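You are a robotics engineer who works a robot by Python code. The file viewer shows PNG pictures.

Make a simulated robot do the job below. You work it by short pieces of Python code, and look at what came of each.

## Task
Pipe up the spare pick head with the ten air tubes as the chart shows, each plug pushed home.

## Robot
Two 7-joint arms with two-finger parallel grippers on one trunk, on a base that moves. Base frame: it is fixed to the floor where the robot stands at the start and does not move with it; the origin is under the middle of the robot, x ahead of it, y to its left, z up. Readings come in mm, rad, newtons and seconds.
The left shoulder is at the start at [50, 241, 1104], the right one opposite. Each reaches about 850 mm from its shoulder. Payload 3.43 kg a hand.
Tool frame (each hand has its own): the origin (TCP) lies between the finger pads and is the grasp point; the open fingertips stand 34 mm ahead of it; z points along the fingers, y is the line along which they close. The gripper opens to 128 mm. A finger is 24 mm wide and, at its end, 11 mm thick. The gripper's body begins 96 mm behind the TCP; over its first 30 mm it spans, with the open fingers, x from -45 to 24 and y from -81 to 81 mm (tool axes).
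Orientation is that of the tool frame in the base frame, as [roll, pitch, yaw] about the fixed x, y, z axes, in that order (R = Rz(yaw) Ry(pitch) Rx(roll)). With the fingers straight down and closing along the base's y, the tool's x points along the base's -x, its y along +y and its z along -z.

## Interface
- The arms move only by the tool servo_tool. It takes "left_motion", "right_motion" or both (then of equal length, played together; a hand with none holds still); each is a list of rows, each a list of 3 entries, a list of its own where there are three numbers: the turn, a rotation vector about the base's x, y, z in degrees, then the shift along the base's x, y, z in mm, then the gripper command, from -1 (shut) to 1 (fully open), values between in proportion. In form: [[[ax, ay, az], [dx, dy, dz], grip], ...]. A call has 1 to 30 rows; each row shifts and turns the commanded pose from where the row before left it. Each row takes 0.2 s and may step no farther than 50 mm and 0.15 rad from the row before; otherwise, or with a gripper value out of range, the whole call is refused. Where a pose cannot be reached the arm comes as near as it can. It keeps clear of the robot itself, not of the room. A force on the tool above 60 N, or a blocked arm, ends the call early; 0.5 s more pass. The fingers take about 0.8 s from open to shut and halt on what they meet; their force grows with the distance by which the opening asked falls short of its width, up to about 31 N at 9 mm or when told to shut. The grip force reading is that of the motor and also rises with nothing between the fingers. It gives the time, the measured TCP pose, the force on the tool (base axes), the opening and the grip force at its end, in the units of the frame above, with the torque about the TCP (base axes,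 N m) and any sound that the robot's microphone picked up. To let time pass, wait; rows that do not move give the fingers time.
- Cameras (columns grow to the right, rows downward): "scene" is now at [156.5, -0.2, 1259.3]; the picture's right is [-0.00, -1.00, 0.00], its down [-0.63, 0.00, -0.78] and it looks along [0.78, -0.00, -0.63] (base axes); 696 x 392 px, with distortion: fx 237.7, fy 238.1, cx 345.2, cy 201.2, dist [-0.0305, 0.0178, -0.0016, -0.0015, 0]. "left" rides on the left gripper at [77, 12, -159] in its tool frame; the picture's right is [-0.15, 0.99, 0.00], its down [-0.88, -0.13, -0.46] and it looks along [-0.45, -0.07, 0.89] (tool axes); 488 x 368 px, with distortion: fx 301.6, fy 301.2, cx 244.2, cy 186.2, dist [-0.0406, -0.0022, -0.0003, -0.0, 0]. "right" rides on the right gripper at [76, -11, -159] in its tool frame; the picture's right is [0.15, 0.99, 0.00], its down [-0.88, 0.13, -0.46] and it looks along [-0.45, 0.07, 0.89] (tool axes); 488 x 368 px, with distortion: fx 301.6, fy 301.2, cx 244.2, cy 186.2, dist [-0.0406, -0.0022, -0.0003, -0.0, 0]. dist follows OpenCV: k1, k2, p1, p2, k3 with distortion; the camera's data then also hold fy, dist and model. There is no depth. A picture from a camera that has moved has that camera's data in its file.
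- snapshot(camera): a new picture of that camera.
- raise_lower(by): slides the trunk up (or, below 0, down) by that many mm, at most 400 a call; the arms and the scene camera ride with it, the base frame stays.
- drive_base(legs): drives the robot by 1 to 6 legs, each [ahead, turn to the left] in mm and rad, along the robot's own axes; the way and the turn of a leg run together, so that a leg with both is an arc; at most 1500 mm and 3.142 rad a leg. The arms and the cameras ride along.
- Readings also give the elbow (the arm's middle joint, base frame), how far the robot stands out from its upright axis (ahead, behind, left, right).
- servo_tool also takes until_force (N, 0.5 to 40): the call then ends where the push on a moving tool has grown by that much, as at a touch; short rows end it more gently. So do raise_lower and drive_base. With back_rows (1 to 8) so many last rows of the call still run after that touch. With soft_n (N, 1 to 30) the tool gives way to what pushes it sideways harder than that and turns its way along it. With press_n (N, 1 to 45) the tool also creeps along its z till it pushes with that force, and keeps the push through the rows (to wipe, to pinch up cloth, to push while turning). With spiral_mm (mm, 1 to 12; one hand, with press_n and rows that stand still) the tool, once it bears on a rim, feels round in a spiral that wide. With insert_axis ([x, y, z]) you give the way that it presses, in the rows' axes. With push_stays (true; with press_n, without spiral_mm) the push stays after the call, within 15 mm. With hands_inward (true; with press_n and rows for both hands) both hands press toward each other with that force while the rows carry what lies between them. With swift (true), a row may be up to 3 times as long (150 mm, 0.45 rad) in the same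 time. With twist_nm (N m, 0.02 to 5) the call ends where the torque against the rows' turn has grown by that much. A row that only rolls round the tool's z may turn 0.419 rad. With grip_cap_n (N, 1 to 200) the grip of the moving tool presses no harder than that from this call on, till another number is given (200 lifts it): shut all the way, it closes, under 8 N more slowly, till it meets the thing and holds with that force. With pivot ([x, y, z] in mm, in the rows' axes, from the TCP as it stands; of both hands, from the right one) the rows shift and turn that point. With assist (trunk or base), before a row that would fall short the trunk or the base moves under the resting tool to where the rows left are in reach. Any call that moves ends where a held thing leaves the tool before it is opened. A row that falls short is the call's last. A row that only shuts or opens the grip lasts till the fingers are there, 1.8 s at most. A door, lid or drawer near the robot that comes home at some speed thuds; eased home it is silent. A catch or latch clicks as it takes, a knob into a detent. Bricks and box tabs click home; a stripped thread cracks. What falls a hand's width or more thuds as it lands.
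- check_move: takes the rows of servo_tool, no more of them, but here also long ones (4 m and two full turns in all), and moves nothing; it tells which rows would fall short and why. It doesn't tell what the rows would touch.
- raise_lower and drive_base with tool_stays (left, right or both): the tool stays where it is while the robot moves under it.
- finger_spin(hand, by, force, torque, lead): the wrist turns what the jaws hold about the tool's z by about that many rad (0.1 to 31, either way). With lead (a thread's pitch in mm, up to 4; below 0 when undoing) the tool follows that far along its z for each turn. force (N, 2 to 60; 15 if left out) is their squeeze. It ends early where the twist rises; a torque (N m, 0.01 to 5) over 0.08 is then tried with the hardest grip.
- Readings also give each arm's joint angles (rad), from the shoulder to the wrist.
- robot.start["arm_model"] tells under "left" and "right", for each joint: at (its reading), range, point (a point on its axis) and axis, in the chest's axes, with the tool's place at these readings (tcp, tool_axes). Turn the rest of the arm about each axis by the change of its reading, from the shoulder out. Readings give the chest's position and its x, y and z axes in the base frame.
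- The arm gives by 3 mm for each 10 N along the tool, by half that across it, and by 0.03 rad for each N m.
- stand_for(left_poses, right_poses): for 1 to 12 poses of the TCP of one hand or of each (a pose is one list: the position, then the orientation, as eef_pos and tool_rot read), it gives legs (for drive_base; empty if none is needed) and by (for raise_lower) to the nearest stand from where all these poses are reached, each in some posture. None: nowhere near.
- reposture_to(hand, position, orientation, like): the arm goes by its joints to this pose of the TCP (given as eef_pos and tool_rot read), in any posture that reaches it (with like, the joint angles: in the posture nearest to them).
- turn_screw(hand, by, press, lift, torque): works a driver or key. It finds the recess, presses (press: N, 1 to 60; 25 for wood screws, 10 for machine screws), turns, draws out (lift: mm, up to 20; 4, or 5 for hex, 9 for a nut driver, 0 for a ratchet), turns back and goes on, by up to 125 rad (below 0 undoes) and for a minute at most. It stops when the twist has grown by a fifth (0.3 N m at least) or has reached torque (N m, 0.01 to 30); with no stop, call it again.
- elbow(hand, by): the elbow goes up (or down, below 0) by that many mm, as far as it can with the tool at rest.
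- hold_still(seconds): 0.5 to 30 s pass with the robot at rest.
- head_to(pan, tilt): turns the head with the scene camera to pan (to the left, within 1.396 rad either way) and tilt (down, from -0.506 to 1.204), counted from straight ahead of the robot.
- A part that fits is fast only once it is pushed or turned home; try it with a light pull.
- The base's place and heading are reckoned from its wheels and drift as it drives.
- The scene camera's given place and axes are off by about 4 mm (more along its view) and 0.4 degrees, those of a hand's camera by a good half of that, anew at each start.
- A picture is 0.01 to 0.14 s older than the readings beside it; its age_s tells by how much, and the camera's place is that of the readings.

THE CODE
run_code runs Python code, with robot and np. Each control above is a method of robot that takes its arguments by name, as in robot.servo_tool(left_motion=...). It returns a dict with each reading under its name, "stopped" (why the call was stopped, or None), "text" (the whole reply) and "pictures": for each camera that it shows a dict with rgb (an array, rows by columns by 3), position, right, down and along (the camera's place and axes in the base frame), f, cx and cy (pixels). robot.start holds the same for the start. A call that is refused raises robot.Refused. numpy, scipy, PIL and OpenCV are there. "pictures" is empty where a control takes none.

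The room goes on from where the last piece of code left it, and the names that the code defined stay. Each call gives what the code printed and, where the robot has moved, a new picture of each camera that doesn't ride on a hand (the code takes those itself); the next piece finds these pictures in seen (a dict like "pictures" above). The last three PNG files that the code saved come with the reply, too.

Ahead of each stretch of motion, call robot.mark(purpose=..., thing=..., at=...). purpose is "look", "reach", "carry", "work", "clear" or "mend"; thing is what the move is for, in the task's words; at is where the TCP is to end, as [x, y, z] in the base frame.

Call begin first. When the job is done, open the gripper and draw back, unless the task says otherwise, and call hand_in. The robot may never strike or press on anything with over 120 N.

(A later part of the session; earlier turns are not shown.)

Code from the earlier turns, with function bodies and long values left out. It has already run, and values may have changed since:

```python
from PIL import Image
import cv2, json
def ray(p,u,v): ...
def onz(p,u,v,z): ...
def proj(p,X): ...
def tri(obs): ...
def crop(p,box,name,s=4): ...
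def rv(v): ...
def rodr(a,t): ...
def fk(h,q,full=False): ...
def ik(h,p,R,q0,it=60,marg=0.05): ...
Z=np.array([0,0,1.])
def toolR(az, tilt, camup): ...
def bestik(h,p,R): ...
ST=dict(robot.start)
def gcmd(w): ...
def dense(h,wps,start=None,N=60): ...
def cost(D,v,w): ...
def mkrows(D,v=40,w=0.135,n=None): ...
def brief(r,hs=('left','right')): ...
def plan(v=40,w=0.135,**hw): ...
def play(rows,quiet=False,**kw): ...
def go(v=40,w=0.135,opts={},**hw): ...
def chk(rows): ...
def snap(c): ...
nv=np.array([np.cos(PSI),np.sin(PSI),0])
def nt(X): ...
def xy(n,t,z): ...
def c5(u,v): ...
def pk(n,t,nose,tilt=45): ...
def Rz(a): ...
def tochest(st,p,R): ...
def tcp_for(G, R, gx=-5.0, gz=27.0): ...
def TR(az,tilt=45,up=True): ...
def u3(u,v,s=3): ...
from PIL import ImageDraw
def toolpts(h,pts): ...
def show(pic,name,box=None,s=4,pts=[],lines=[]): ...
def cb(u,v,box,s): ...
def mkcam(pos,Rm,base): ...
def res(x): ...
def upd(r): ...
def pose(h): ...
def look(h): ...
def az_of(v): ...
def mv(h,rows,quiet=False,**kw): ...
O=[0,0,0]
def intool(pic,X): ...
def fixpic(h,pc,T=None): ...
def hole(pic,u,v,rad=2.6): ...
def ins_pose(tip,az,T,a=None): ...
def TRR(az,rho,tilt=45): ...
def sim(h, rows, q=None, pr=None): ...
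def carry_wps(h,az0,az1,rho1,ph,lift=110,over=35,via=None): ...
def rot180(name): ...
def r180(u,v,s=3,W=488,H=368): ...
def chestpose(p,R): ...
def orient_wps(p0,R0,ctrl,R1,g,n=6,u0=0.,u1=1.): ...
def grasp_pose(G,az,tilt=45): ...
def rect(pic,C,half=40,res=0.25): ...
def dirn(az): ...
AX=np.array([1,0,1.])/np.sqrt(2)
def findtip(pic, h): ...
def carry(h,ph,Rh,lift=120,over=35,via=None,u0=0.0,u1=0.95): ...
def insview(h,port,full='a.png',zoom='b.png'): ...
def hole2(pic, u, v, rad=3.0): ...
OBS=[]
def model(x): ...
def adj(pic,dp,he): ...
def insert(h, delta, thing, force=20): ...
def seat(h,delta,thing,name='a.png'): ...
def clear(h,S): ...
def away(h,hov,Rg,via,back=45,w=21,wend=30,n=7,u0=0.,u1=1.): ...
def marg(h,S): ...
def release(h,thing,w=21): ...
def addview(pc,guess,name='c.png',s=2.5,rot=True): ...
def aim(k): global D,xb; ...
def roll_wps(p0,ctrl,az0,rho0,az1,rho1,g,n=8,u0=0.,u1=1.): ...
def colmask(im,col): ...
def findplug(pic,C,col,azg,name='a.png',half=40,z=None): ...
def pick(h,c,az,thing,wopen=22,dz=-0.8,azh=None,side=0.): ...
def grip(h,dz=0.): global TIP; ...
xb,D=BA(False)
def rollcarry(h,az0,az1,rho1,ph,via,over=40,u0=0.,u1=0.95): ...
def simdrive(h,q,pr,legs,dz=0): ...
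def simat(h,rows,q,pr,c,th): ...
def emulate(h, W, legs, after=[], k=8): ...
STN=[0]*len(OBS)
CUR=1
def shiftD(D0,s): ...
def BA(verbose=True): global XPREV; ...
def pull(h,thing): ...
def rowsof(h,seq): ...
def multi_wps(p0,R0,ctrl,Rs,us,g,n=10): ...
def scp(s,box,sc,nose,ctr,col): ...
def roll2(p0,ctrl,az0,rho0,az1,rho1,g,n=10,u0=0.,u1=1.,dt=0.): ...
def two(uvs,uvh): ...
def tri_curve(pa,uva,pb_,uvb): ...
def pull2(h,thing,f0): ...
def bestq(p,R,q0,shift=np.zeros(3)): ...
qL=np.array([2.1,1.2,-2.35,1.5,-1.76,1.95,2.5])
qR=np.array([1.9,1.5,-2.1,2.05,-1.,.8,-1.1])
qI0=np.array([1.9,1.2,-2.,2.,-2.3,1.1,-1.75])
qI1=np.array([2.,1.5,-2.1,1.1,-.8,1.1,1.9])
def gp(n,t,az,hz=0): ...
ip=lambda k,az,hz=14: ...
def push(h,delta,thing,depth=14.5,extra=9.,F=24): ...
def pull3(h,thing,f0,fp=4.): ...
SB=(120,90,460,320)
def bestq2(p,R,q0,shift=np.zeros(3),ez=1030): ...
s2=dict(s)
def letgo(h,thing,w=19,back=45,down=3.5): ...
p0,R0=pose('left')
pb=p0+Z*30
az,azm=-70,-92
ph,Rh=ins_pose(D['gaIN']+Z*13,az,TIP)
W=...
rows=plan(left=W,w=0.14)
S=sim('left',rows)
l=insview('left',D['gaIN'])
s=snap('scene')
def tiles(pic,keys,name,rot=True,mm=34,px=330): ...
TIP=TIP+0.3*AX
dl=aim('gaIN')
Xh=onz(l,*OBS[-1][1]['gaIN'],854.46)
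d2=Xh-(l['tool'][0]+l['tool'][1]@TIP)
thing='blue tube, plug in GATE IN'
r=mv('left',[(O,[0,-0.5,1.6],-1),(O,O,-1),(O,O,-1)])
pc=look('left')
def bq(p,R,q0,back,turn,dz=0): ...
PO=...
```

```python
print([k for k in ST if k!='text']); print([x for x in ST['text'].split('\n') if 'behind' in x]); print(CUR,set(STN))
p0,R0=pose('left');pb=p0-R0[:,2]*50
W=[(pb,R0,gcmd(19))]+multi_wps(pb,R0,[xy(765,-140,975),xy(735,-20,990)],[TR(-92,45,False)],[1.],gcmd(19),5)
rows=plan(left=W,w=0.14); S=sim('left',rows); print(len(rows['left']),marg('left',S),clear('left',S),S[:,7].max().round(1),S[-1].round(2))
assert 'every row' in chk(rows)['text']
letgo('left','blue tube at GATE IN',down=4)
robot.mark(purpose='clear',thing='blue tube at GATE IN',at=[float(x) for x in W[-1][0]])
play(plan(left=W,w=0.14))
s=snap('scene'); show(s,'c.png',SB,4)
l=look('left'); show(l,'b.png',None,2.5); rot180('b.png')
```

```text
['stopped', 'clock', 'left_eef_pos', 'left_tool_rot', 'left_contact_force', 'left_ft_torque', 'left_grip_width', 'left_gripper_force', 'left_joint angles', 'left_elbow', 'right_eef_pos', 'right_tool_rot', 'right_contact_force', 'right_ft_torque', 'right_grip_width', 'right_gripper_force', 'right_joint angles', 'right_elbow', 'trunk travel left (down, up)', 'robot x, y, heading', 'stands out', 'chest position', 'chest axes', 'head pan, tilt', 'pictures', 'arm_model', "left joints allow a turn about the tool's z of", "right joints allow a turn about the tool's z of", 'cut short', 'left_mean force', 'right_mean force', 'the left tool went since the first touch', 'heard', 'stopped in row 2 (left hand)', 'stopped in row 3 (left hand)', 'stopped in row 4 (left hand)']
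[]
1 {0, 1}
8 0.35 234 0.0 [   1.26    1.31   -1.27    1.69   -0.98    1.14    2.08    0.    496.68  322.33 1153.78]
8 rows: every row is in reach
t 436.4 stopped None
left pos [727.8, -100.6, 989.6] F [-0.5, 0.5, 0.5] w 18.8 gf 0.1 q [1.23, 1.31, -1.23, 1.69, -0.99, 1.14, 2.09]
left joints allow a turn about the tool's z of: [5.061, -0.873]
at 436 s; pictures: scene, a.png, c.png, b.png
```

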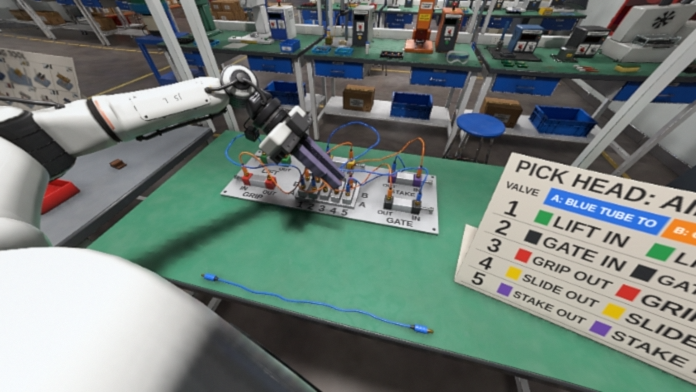

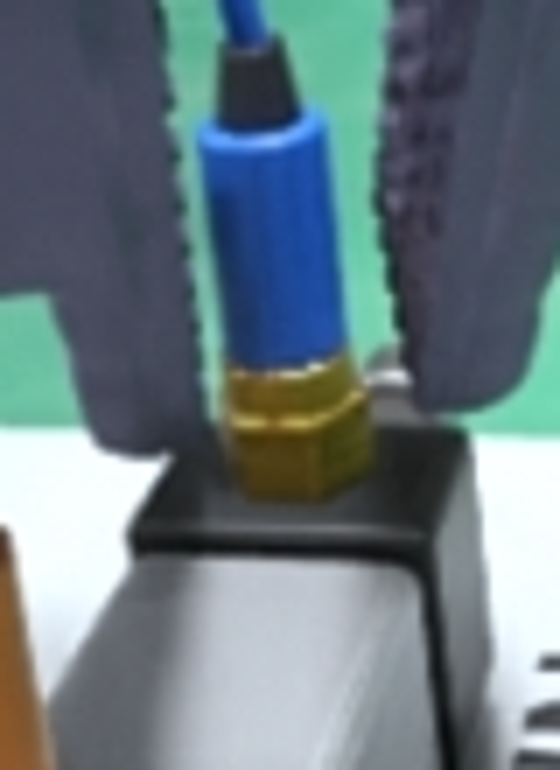

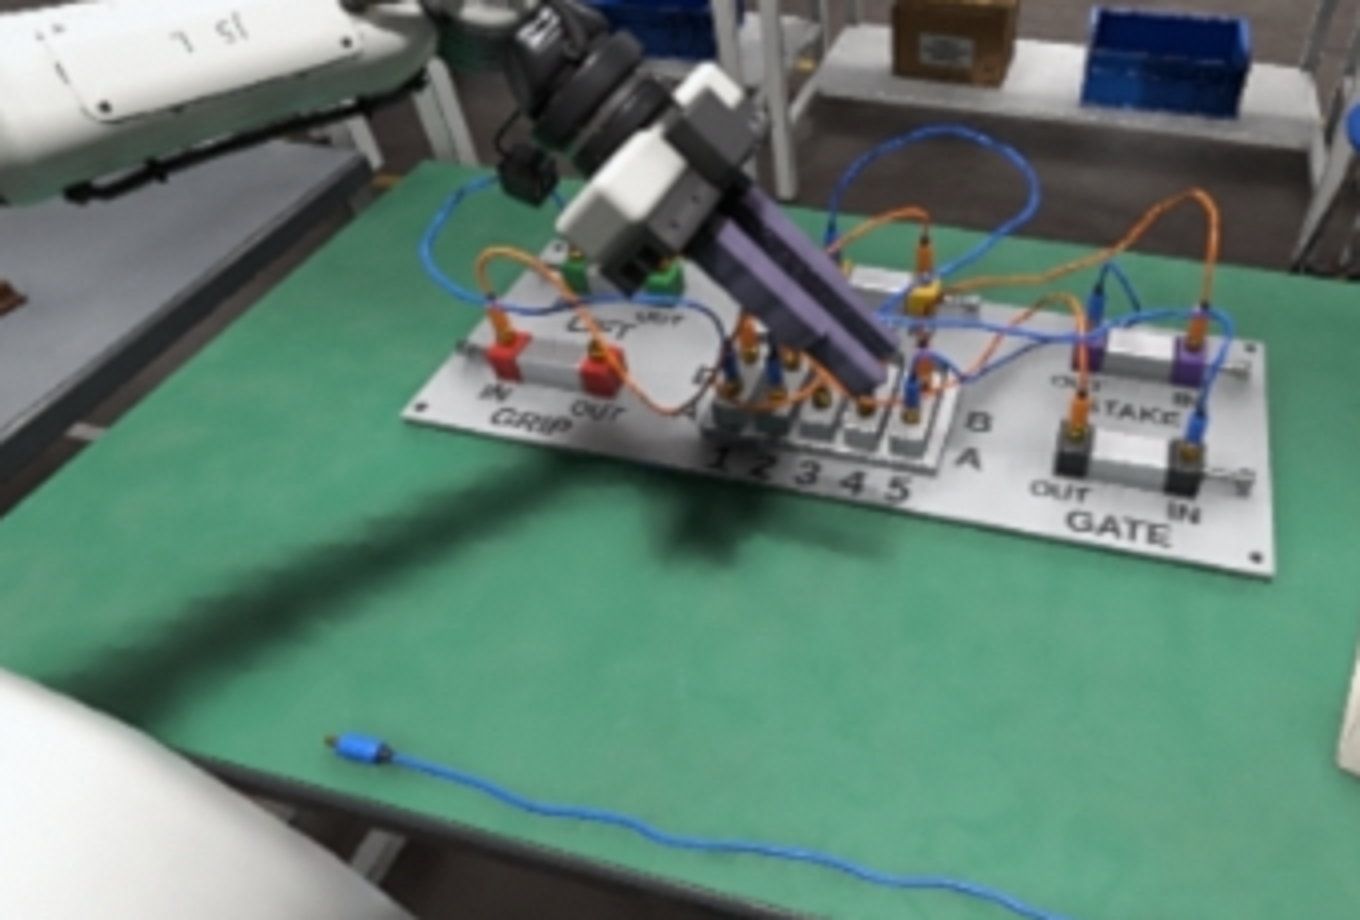

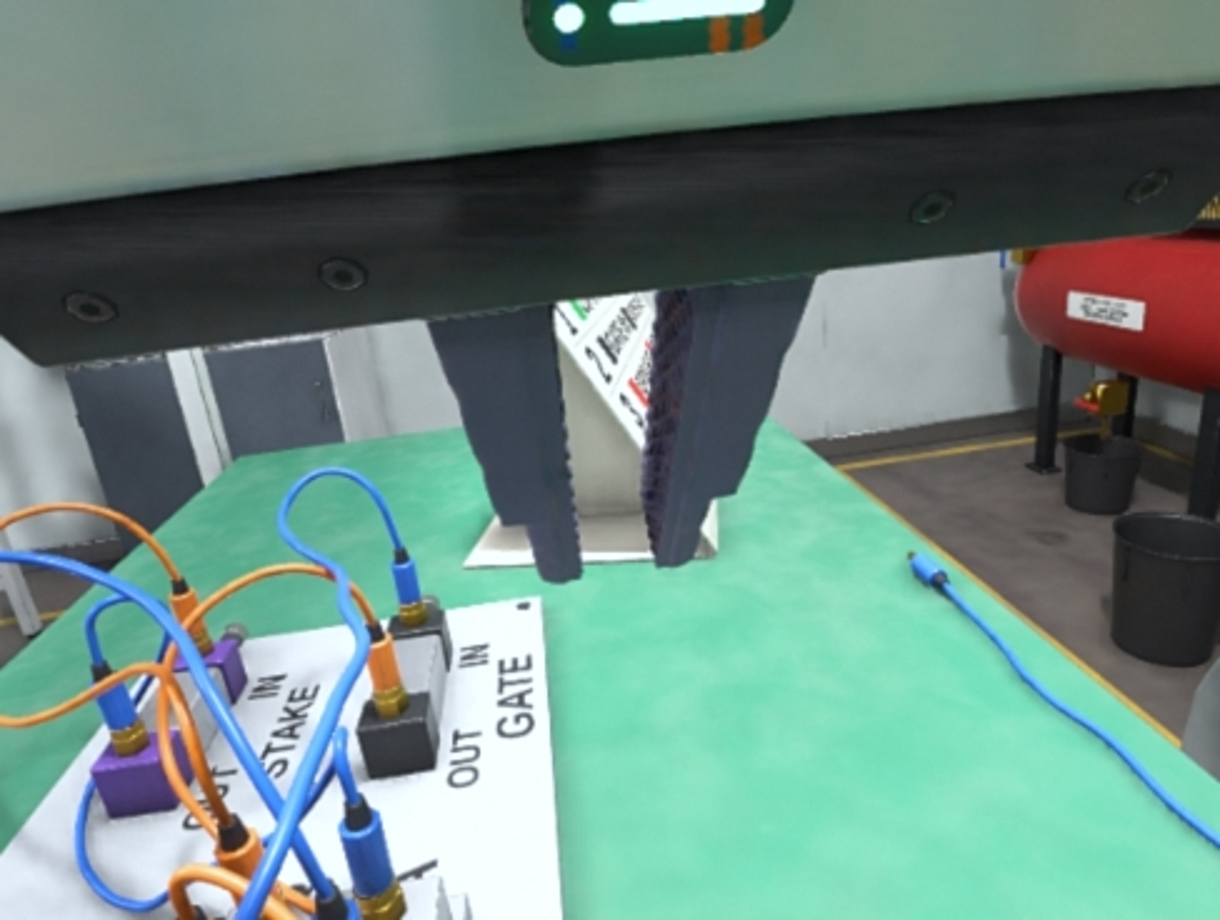

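```python
print(ST['robot x, y, heading'],ST['stands out'],ST['trunk travel left (down, up)'])
est=xy(519.5,217,806)
while len(STN)<len(OBS): STN.append(CUR)
pg,Rg=grasp_pose(est,90);hov=pg+Z*70
robot.mark(purpose='reach',thing='blue tube (valve 3 A), first plug',at=[float(x) for x in hov])
r=upd(robot.drive_base(legs=[[-155,0]])); brief(r,('left',)); print(ST['robot x, y, heading']); CUR=2
s=snap('scene'); show(s,'c.png',(150,90,490,320),4)
p0,R0=pose('left');print(nt(p0))
for azh in (90,82):
    pg,Rg=grasp_pose(est,azh);hov=pg+Z*70
    W=multi_wps(p0,R0,[xy(560,110,965),hov],[Rg],[.97],gcmd(48),8)
    rows=plan(left=W,w=0.14); S=sim('left',rows); print(len(rows['left']),marg('left',S),S[:,7].max().round(1),S[-1].round(2))
    chk(rowsof('left',W+[(pg,Rg,0)]))
```

```text
[167.6, -158.8, -0.437] [528.0, 280.0, 596.0, 609.0] [-346.0, 55.0]
t 438.1 stopped None
left pos [589.0, -35.0, 988.1] F [-0.1, -0.3, -0.9] w 18.8 gf 0.1 q [1.24, 1.31, -1.23, 1.68, -0.99, 1.15, 2.09]

[33.2, -92.3, -0.438]
[589.22  31.05 988.1 ]
13 0.0 16.3 [   1.51    1.     -1.85    1.93   -1.95    2.01    2.83   11.29  419.34  303.2  1160.34]
9 rows: every row is in reach
13 0.0 16.6 [   1.47    1.04   -1.82    2.03   -2.05    2.01    2.75   13.87  411.8   312.8  1154.6 ]
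9 rows: every row is in reach
at 438 s; pictures: scene, c.png
```

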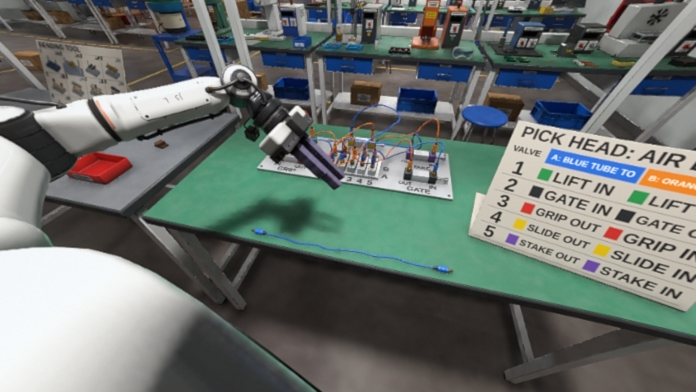

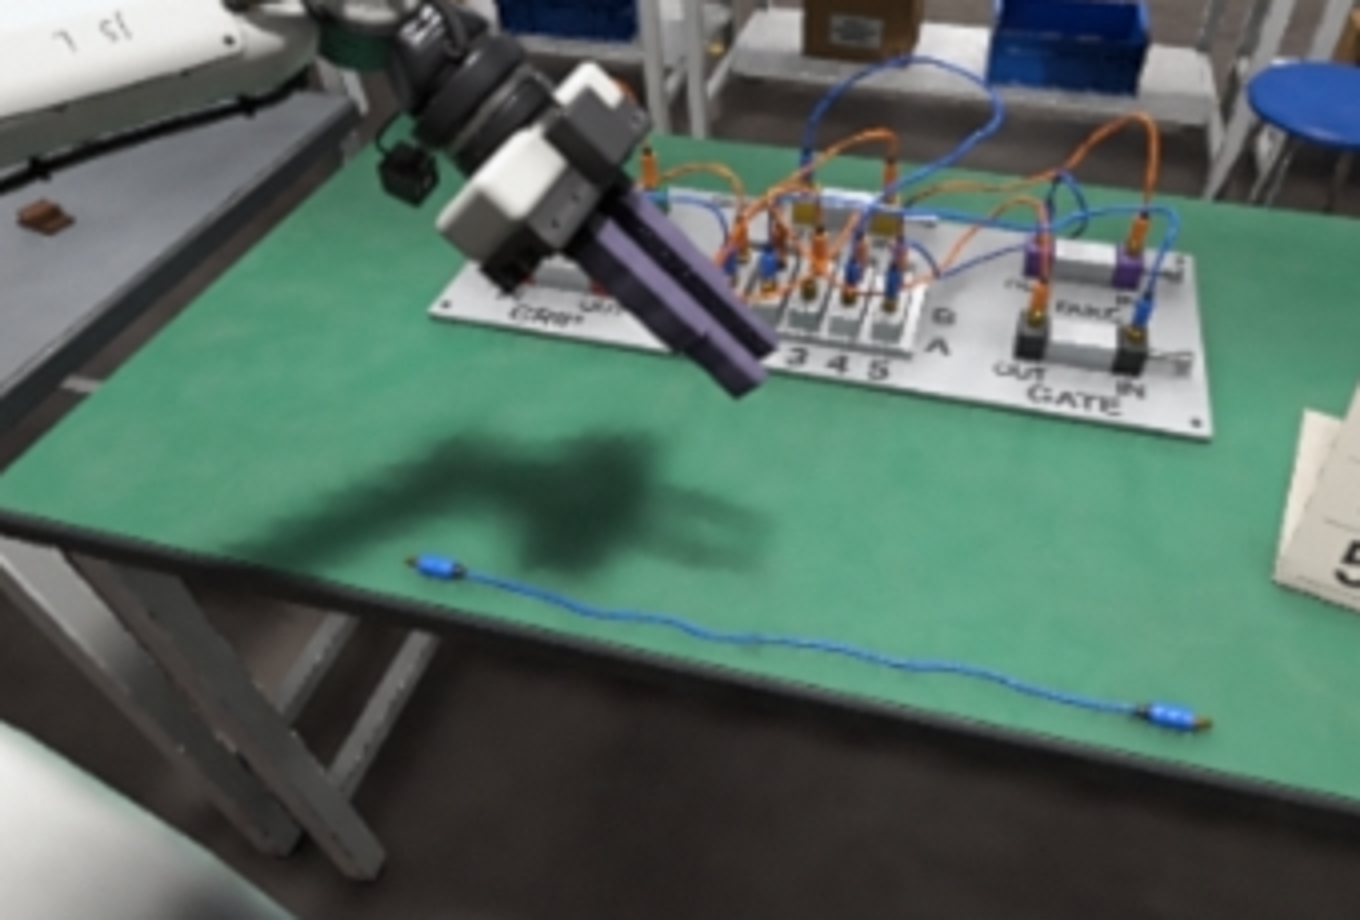

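```python
azh=89
pg,Rg=grasp_pose(est,azh);hov=pg+Z*70
W=multi_wps(p0,R0,[xy(560,110,960),hov],[Rg],[.97],gcmd(48),8)
rows=plan(left=W,w=0.14); assert 'every row' in chk(rows)['text']
r=play(rows)
l=look('left'); c,azp=findplug(l,est,'b',azh,'b.png'); show(l,'a.png',None,2)
s=snap('scene'); show(s,'c.png',(240,100,470,230),6)
```

```text
13 rows: every row is in reach
t 441.1 stopped None
left pos [538.0, 143.6, 902.1] F [-0.8, 0.2, 0.8] w 47.3 gf 0.2 q [1.56, 1.0, -1.91, 1.94, -1.94, 2.0, 2.83]
left joints allow a turn about the tool's z of: [5.934, -0.175]
plug [522.07 219.76 806.  ] az 89.5 (collar 88.4) size 25.8 x 13.8
at 441 s; pictures: scene, b.png, a.png, c.png
```

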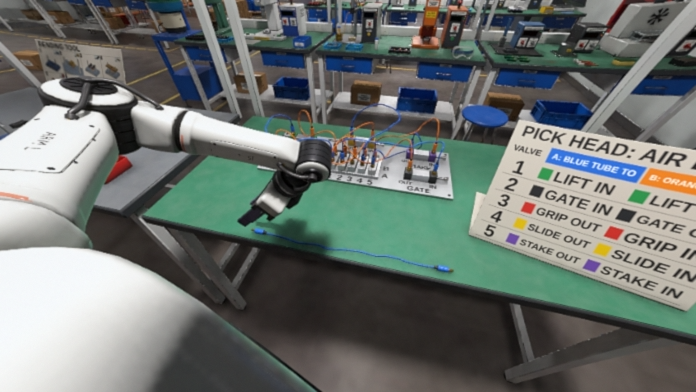

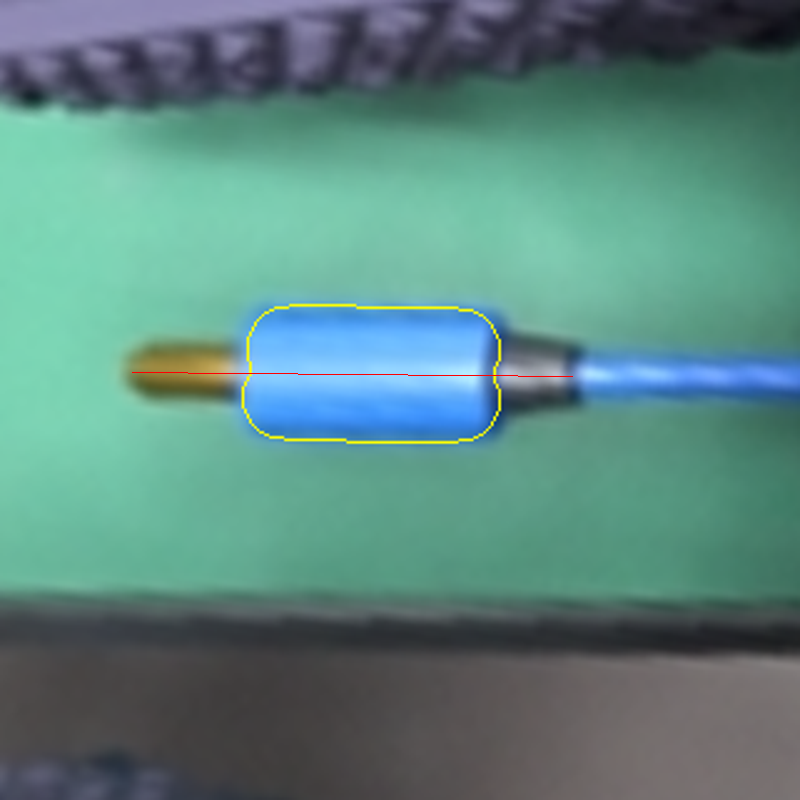

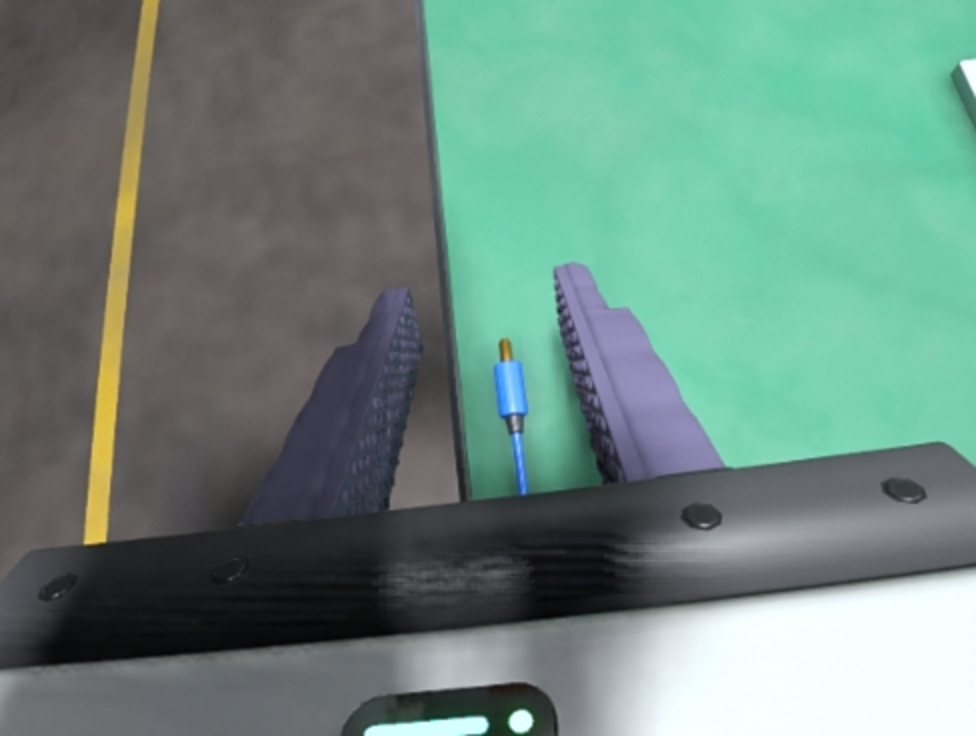

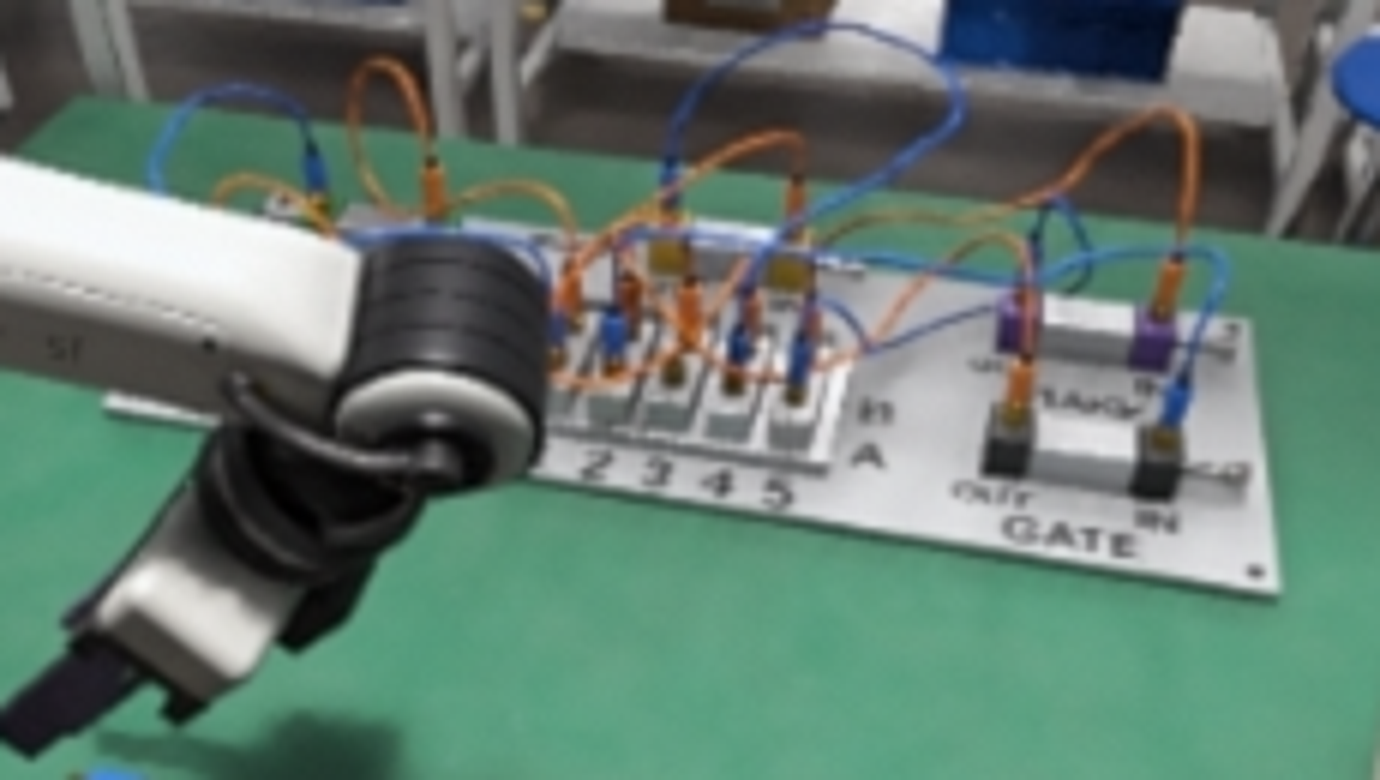

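```python
hp=OBS[-2][0]
print('orange');tri_curve(hp,[r180(*a,2.5) for a in [(0,525),(50,565),(95,605),(140,660),(180,705),(230,750),(300,780)]],s2,[cb(*a,SB,4) for a in [(505,246),(540,260),(570,293),(600,333),(630,378),(660,406),(690,403)]])
print('blue');tri_curve(hp,[r180(*a,2.5) for a in [(0,510),(80,482),(160,460),(250,443),(350,438)]],s2,[cb(*a,SB,4) for a in [(450,283),(490,301),(530,306),(580,300),(620,296),(680,300),(715,318)]])
pc=pick('left',c,89.5,'blue tube (valve 3 A), first plug',dz=-0.4)
pc=grip('left'); show(pc,'b.png',None,2); print(TIP)
p0,R0=pose('left');pb=p0+Z*30
for az in (-30,-36,-42):
    ph,Rh=ins_pose(D['grOUT']+Z*13,az,TIP)
    W=[(pb,R0,-1)]+orient_wps(pb,R0,[xy(580,215,930),xy(700,228,990),ph+Z*75-nv*10],Rh,-1,10,0,0.85)+[(ph+Z*25+nv*4,Rh,-1),(ph,Rh,-1)]
    rows=plan(left=W,w=0.14); S=sim('left',rows); print(az,len(rows['left']),marg('left',S),S[:,7].max().round(1),S[-1].round(2)); chk(rowsof('left',W+[(ph-Z*36,Rh,0)]))
for w in W: print(nt(w[0]).round(),nt(w[0]+w[1]@TIP).round())
```

```text
orange
[([851.0, 240.0, 905.0], np.float64(0.1))]
[([848.0, 227.0, 891.0], np.float64(0.1))]
[([840.0, 213.0, 880.0], np.float64(0.2))]
[([845.0, 209.0, 857.0], np.float64(0.3))]
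[([842.0, 200.0, 841.0], np.float64(0.1))]
[([825.0, 180.0, 834.0], np.float64(0.2))]
[([804.0, 153.0, 836.0], np.float64(0.0))]
blue
[([791.0, 192.0, 927.0], np.float64(0.4))]
[([793.0, 176.0, 930.0], np.float64(0.2))]
[([798.0, 160.0, 932.0], np.float64(0.3))]
[([802.0, 141.0, 932.0], np.float64(0.3))]
[([808.0, 120.0, 928.0], np.float64(0.3))]
t 442.6 stopped None
left pos [540.0, 140.6, 834.7] F [-0.3, -0.1, 0.8] w 22.8 gf 0.0 q [1.42, 0.92, -1.96, 1.82, -2.01, 1.86, 2.88]
left joints allow a turn about the tool's z of: [5.934, -0.175]
tcp [521.97 199.93 833.88] aim [521.9 200.2 832.4]
t 443.4 stopped None
left pos [540.0, 140.7, 834.6] F [0.7, -0.7, 0.5] w 11.3 gf 30.8 q [1.42, 0.92, -1.96, 1.82, -2.01, 1.86, 2.88]
left joints allow a turn about the tool's z of: [5.934, -0.175]
tcp [521.96 200.01 833.77]
tip in tool [11.42  0.06 49.32] along 27.4
[11.99  0.15 49.89]
-30 18 0.13 0.0 [   1.35    1.17   -1.59    1.05   -1.13    0.61    2.58    0.    383.63  344.59 1148.43]
14 rows: every row is in reach
-36 18 0.19 0.0 [   1.33    1.13   -1.55    0.93   -0.97    0.71    2.32    0.    391.25  336.04 1143.66]
14 rows: every row is in reach
-42 18 0.22 0.0 [   1.31    1.07   -1.51    0.76   -0.86    0.85    2.1     0.    403.02  321.74 1138.26]
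14 rows: every row is in reach
[522. 200. 864.] [522. 244. 837.]
[542. 207. 892.] [541. 245. 858.]
[564. 212. 916.] [564. 244. 876.]
[589. 216. 937.] [589. 241. 892.]
[617. 219. 957.] [619. 236. 908.]
[647. 222. 975.] [652. 231. 925.]
[678. 226. 987.] [687. 226. 937.]
[710. 229. 990.] [723. 221. 941.]
[743. 230. 990.] [760. 215. 944.]
[776. 229. 989.] [796. 211. 945.]
[811. 227. 986.] [831. 209. 942.]
[825. 227. 936.] [845. 209. 892.]
[821. 227. 911.] [841. 209. 867.]
at 443 s; pictures: scene, b.png
```

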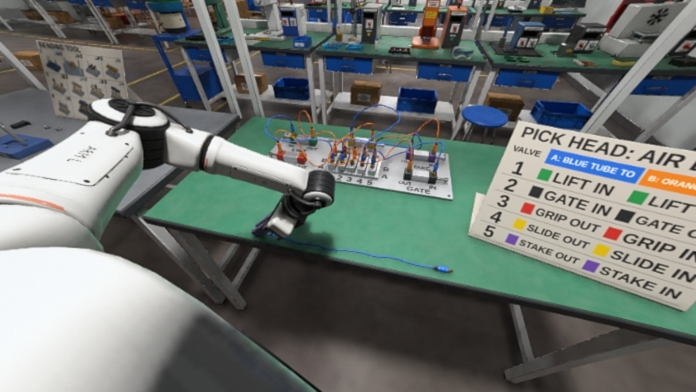

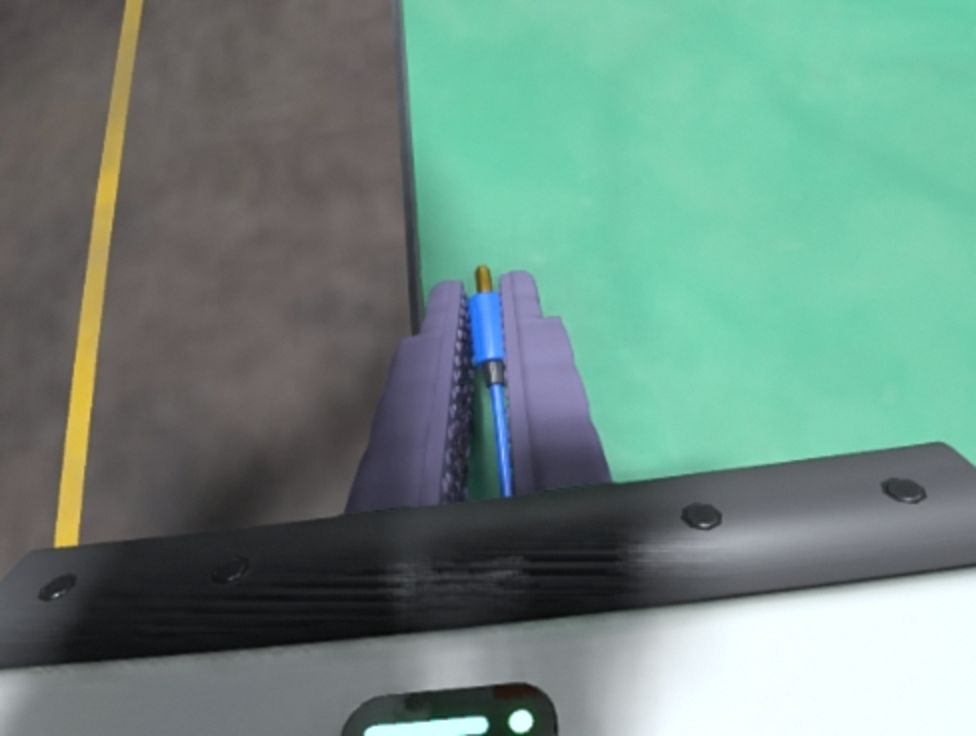

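```python
az=-34
ph,Rh=ins_pose(D['grOUT']+Z*10,az,TIP)
W=[(pb,R0,-1)]+orient_wps(pb,R0,[xy(580,215,930),xy(710,228,995),ph+Z*82+nv*12],Rh,-1,10,0,0.85)+[(ph+Z*40+nv*22,Rh,-1),(ph+Z*6+nv*21,Rh,-1),(ph+nv*10,Rh,-1),(ph-nv*3,Rh,-1)]
rows=plan(left=W,w=0.14,v=35); S=sim('left',rows); print(az,len(rows['left']),marg('left',S),S[:,7].max().round(1),S[-1].round(2))
assert 'every row' in chk(rows)['text']
robot.mark(purpose='carry',thing='blue tube, plug to GRIP OUT',at=[float(x) for x in ph])
play(rows)
l=insview('left',D['grOUT'])
s=snap('scene'); SB2=(200,100,480,290); show(s,'c.png',SB2,5)
```

```text
-34 20 0.19 0.0 [   1.3     1.16   -1.53    0.99   -1.04    0.67    2.41    0.    385.5   341.78 1142.38]
20 rows: every row is in reach
t 448.0 stopped None
left pos [836.9, 128.5, 906.5] F [0.3, -0.7, 0.4] w 11.3 gf 30.9 q [1.29, 1.16, -1.48, 0.99, -1.08, 0.7, 2.43]
left joints allow a turn about the tool's z of: [5.411, -0.698]
dis [-0.16 -0.59  0.65] tip [839.4  205.92 863.04] port [841.17 209.07 854.48]
at 448 s; pictures: scene, a.png, b.png, c.png
```

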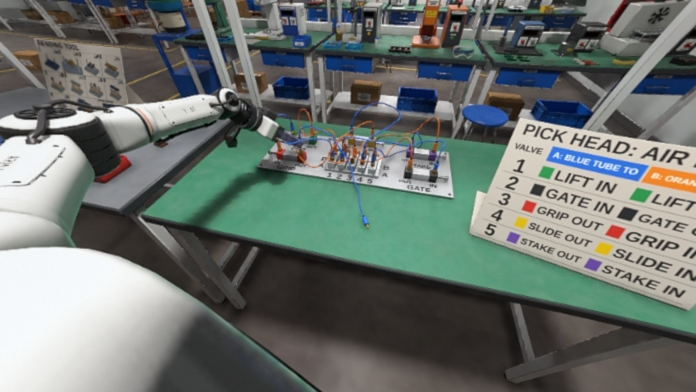

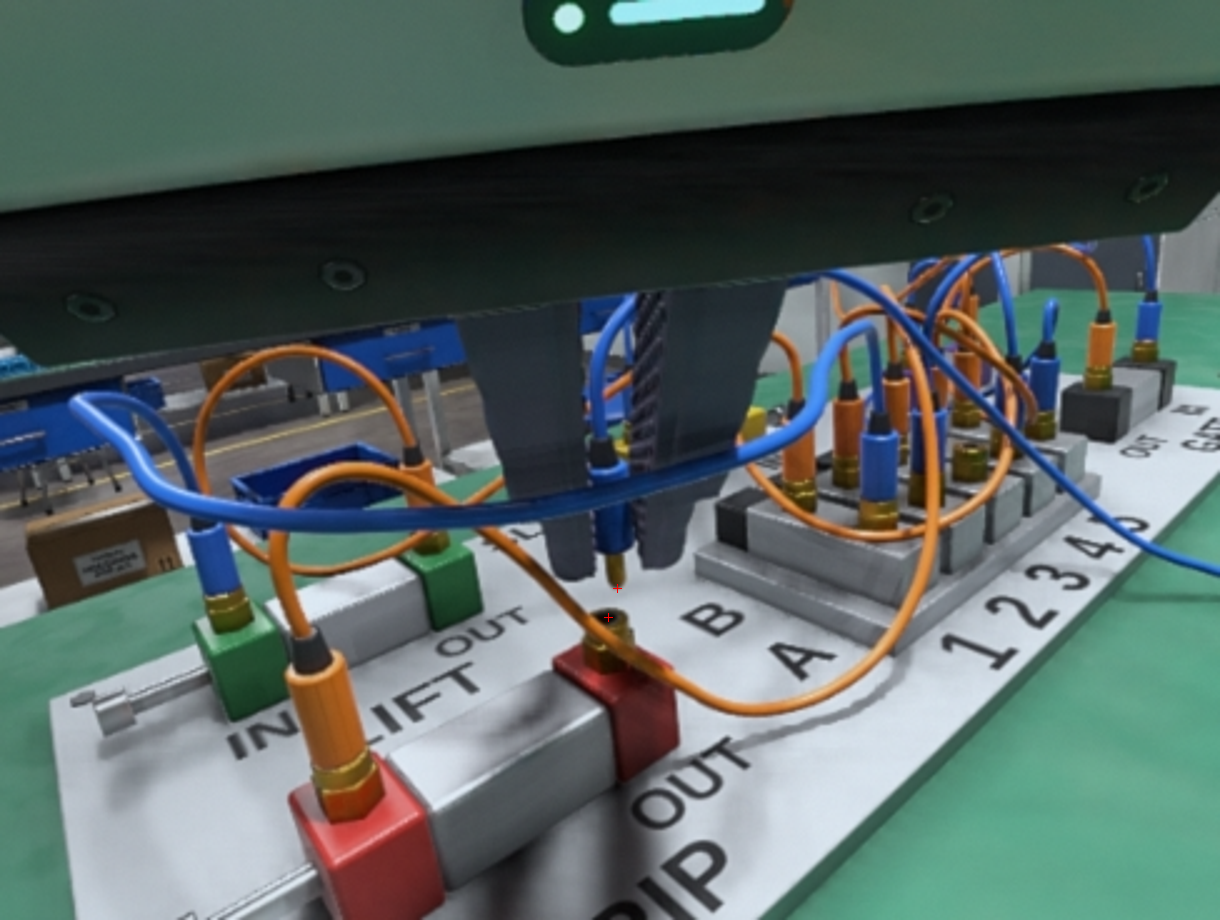

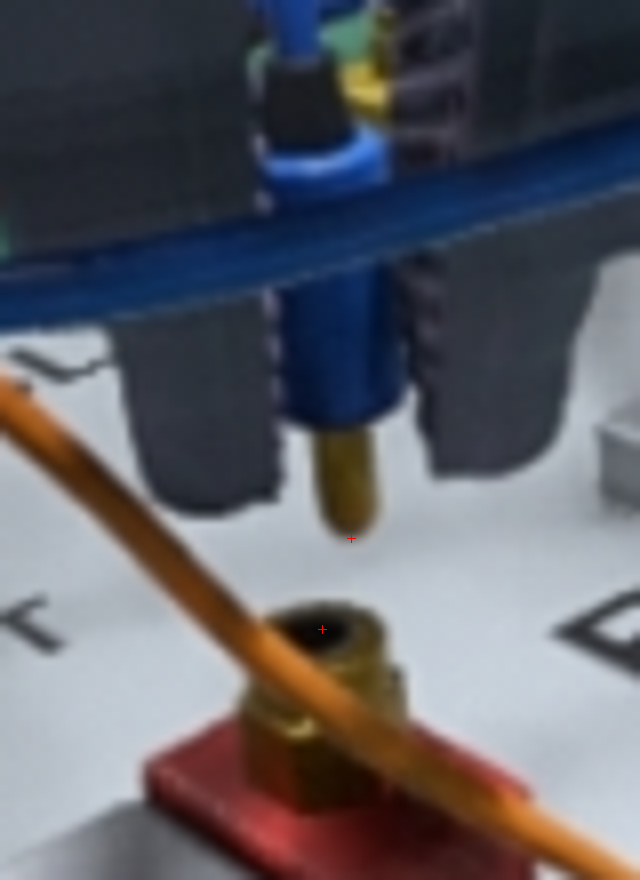

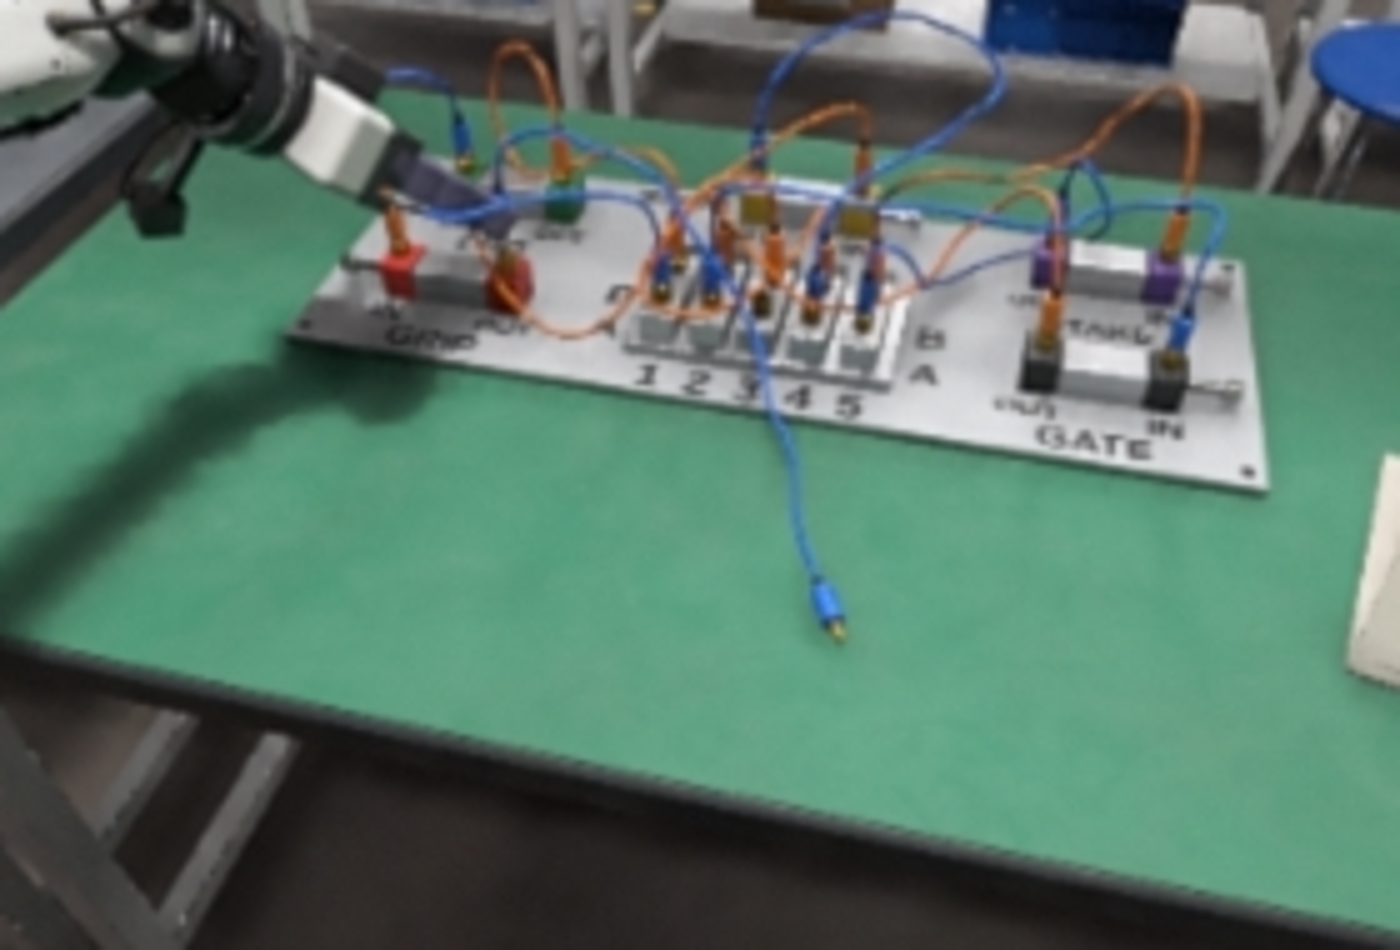

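```python
TIP=TIP+0.2*AX
OBS.append((l,{'grOUT':np.array(cb(639-314,879-633,(205,90),8))}))
dl=aim('grOUT'); Xh=onz(l,*OBS[-1][1]['grOUT'],854.46); d2=Xh-(l['tool'][0]+l['tool'][1]@TIP); print('by plane',nt(d2))
assert np.linalg.norm(dl[:2])<7 and np.linalg.norm(dl-d2)<3.5
thing='blue tube, plug in GRIP OUT'
r,pc=push('left',dl,thing,F=20)
if 'snap' in r['text']: r,pc=pull3('left',thing,r['left_contact_force'][2],4.5)
tiles(pc,['liIN','liOUT','grIN','A1'],'c.png')
```

```text
stand shift [ 1.31 -0.87 -0.09]
grid [840.45  24.95  -0.02  33.96  36.02 858.39 854.48  80.23] view [-0.02  0.02 -0.05] [0. 0. 0.] px [0.01] hole - tip [ 3.11  2.86 -8.3 ]
by plane [ 1.69  4.07 -8.38]
t 450.2 stopped None
left pos [838.6, 131.2, 883.7] F [-0.5, -1.7, 8.7] w 11.3 gf 30.9 q [1.21, 1.12, -1.44, 0.92, -1.0, 0.66, 2.33]
left joints allow a turn about the tool's z of: [5.411, -0.698] | heard: snap
tip [843.06 208.   840.36] tilt [-0.69 -0.82 -0.  ]
pull F [0.4, -2.3, -0.7] rose 0.2 None [] tip [842.24 208.87 840.13]
at 451 s; pictures: scene, a.png, b.png, c.png
```

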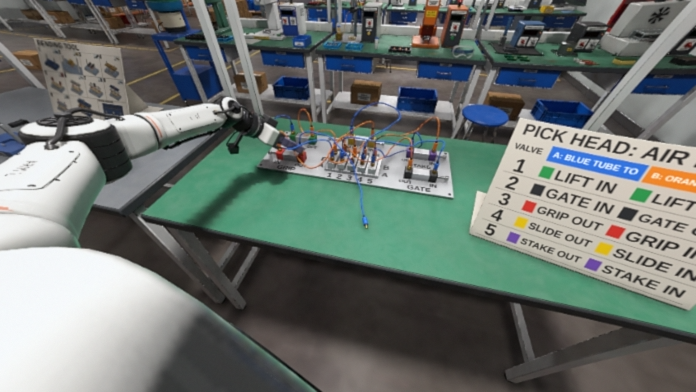

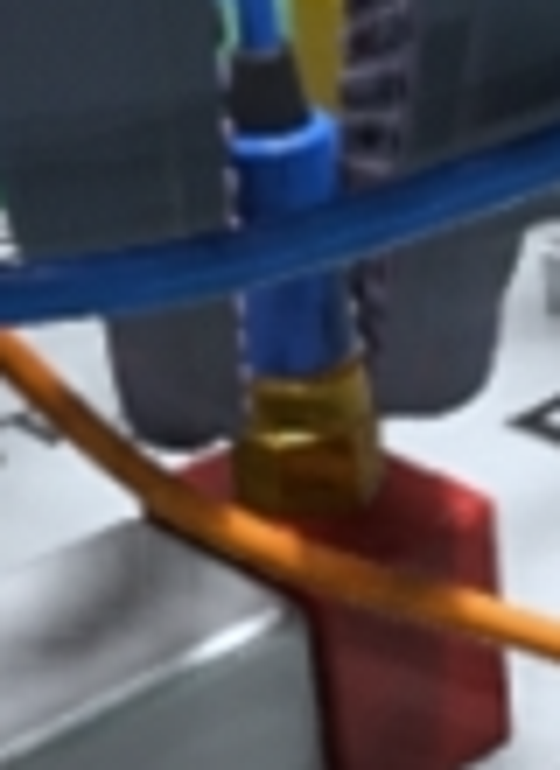

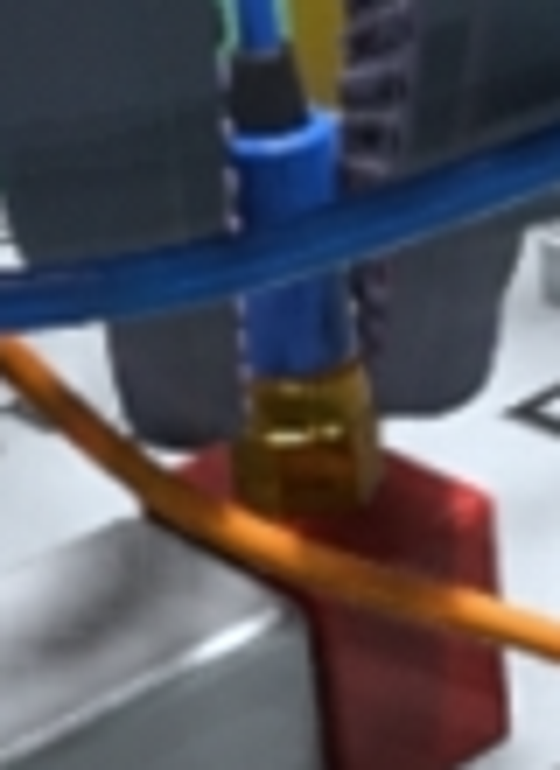

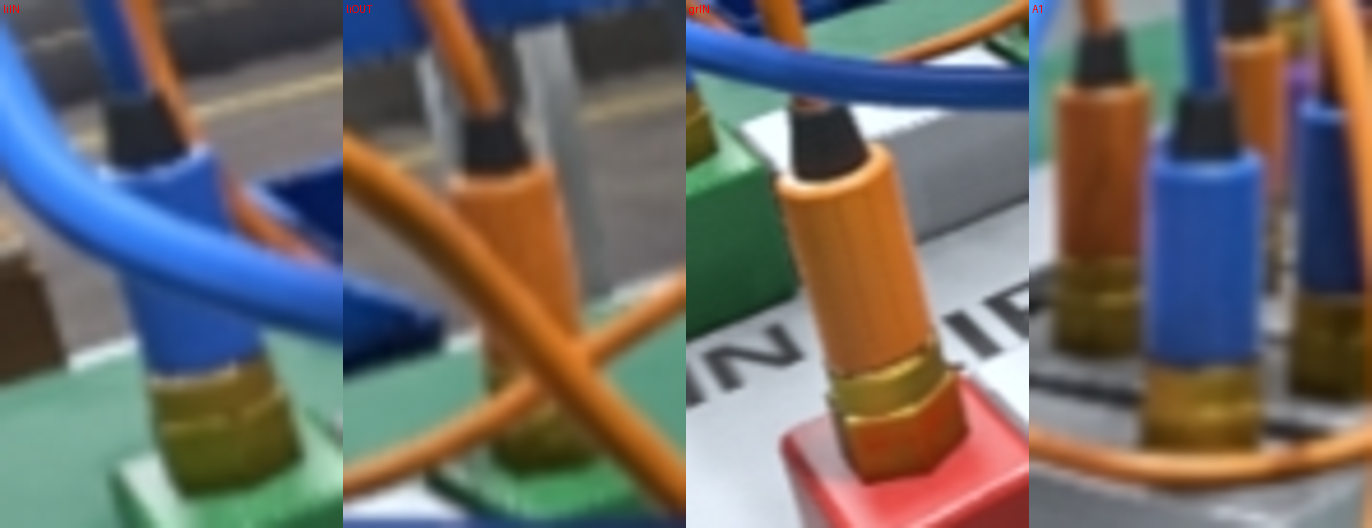

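```python
r=mv('left',[(O,[0,0,2.3],-1),(O,O,-1),(O,O,-1)])
pc=look('left');print('tip',nt(pc['tool'][0]+pc['tool'][1]@TIP));show(pc,'b.png',(205,90,285,200),7);rot180('b.png')
s=snap('scene'); box=(335,180,395,240); show(s,'c.png',box,14)
```

```text
t 452.0 stopped None
left pos [839.7, 130.8, 883.6] F [1.9, -2.3, -2.2] w 11.3 gf 31.0 q [1.23, 1.12, -1.46, 0.92, -1.02, 0.68, 2.35]
left joints allow a turn about the tool's z of: [5.411, -0.698]
tip [842.74 208.77 839.54]
at 452 s; pictures: scene, b.png, c.png
```

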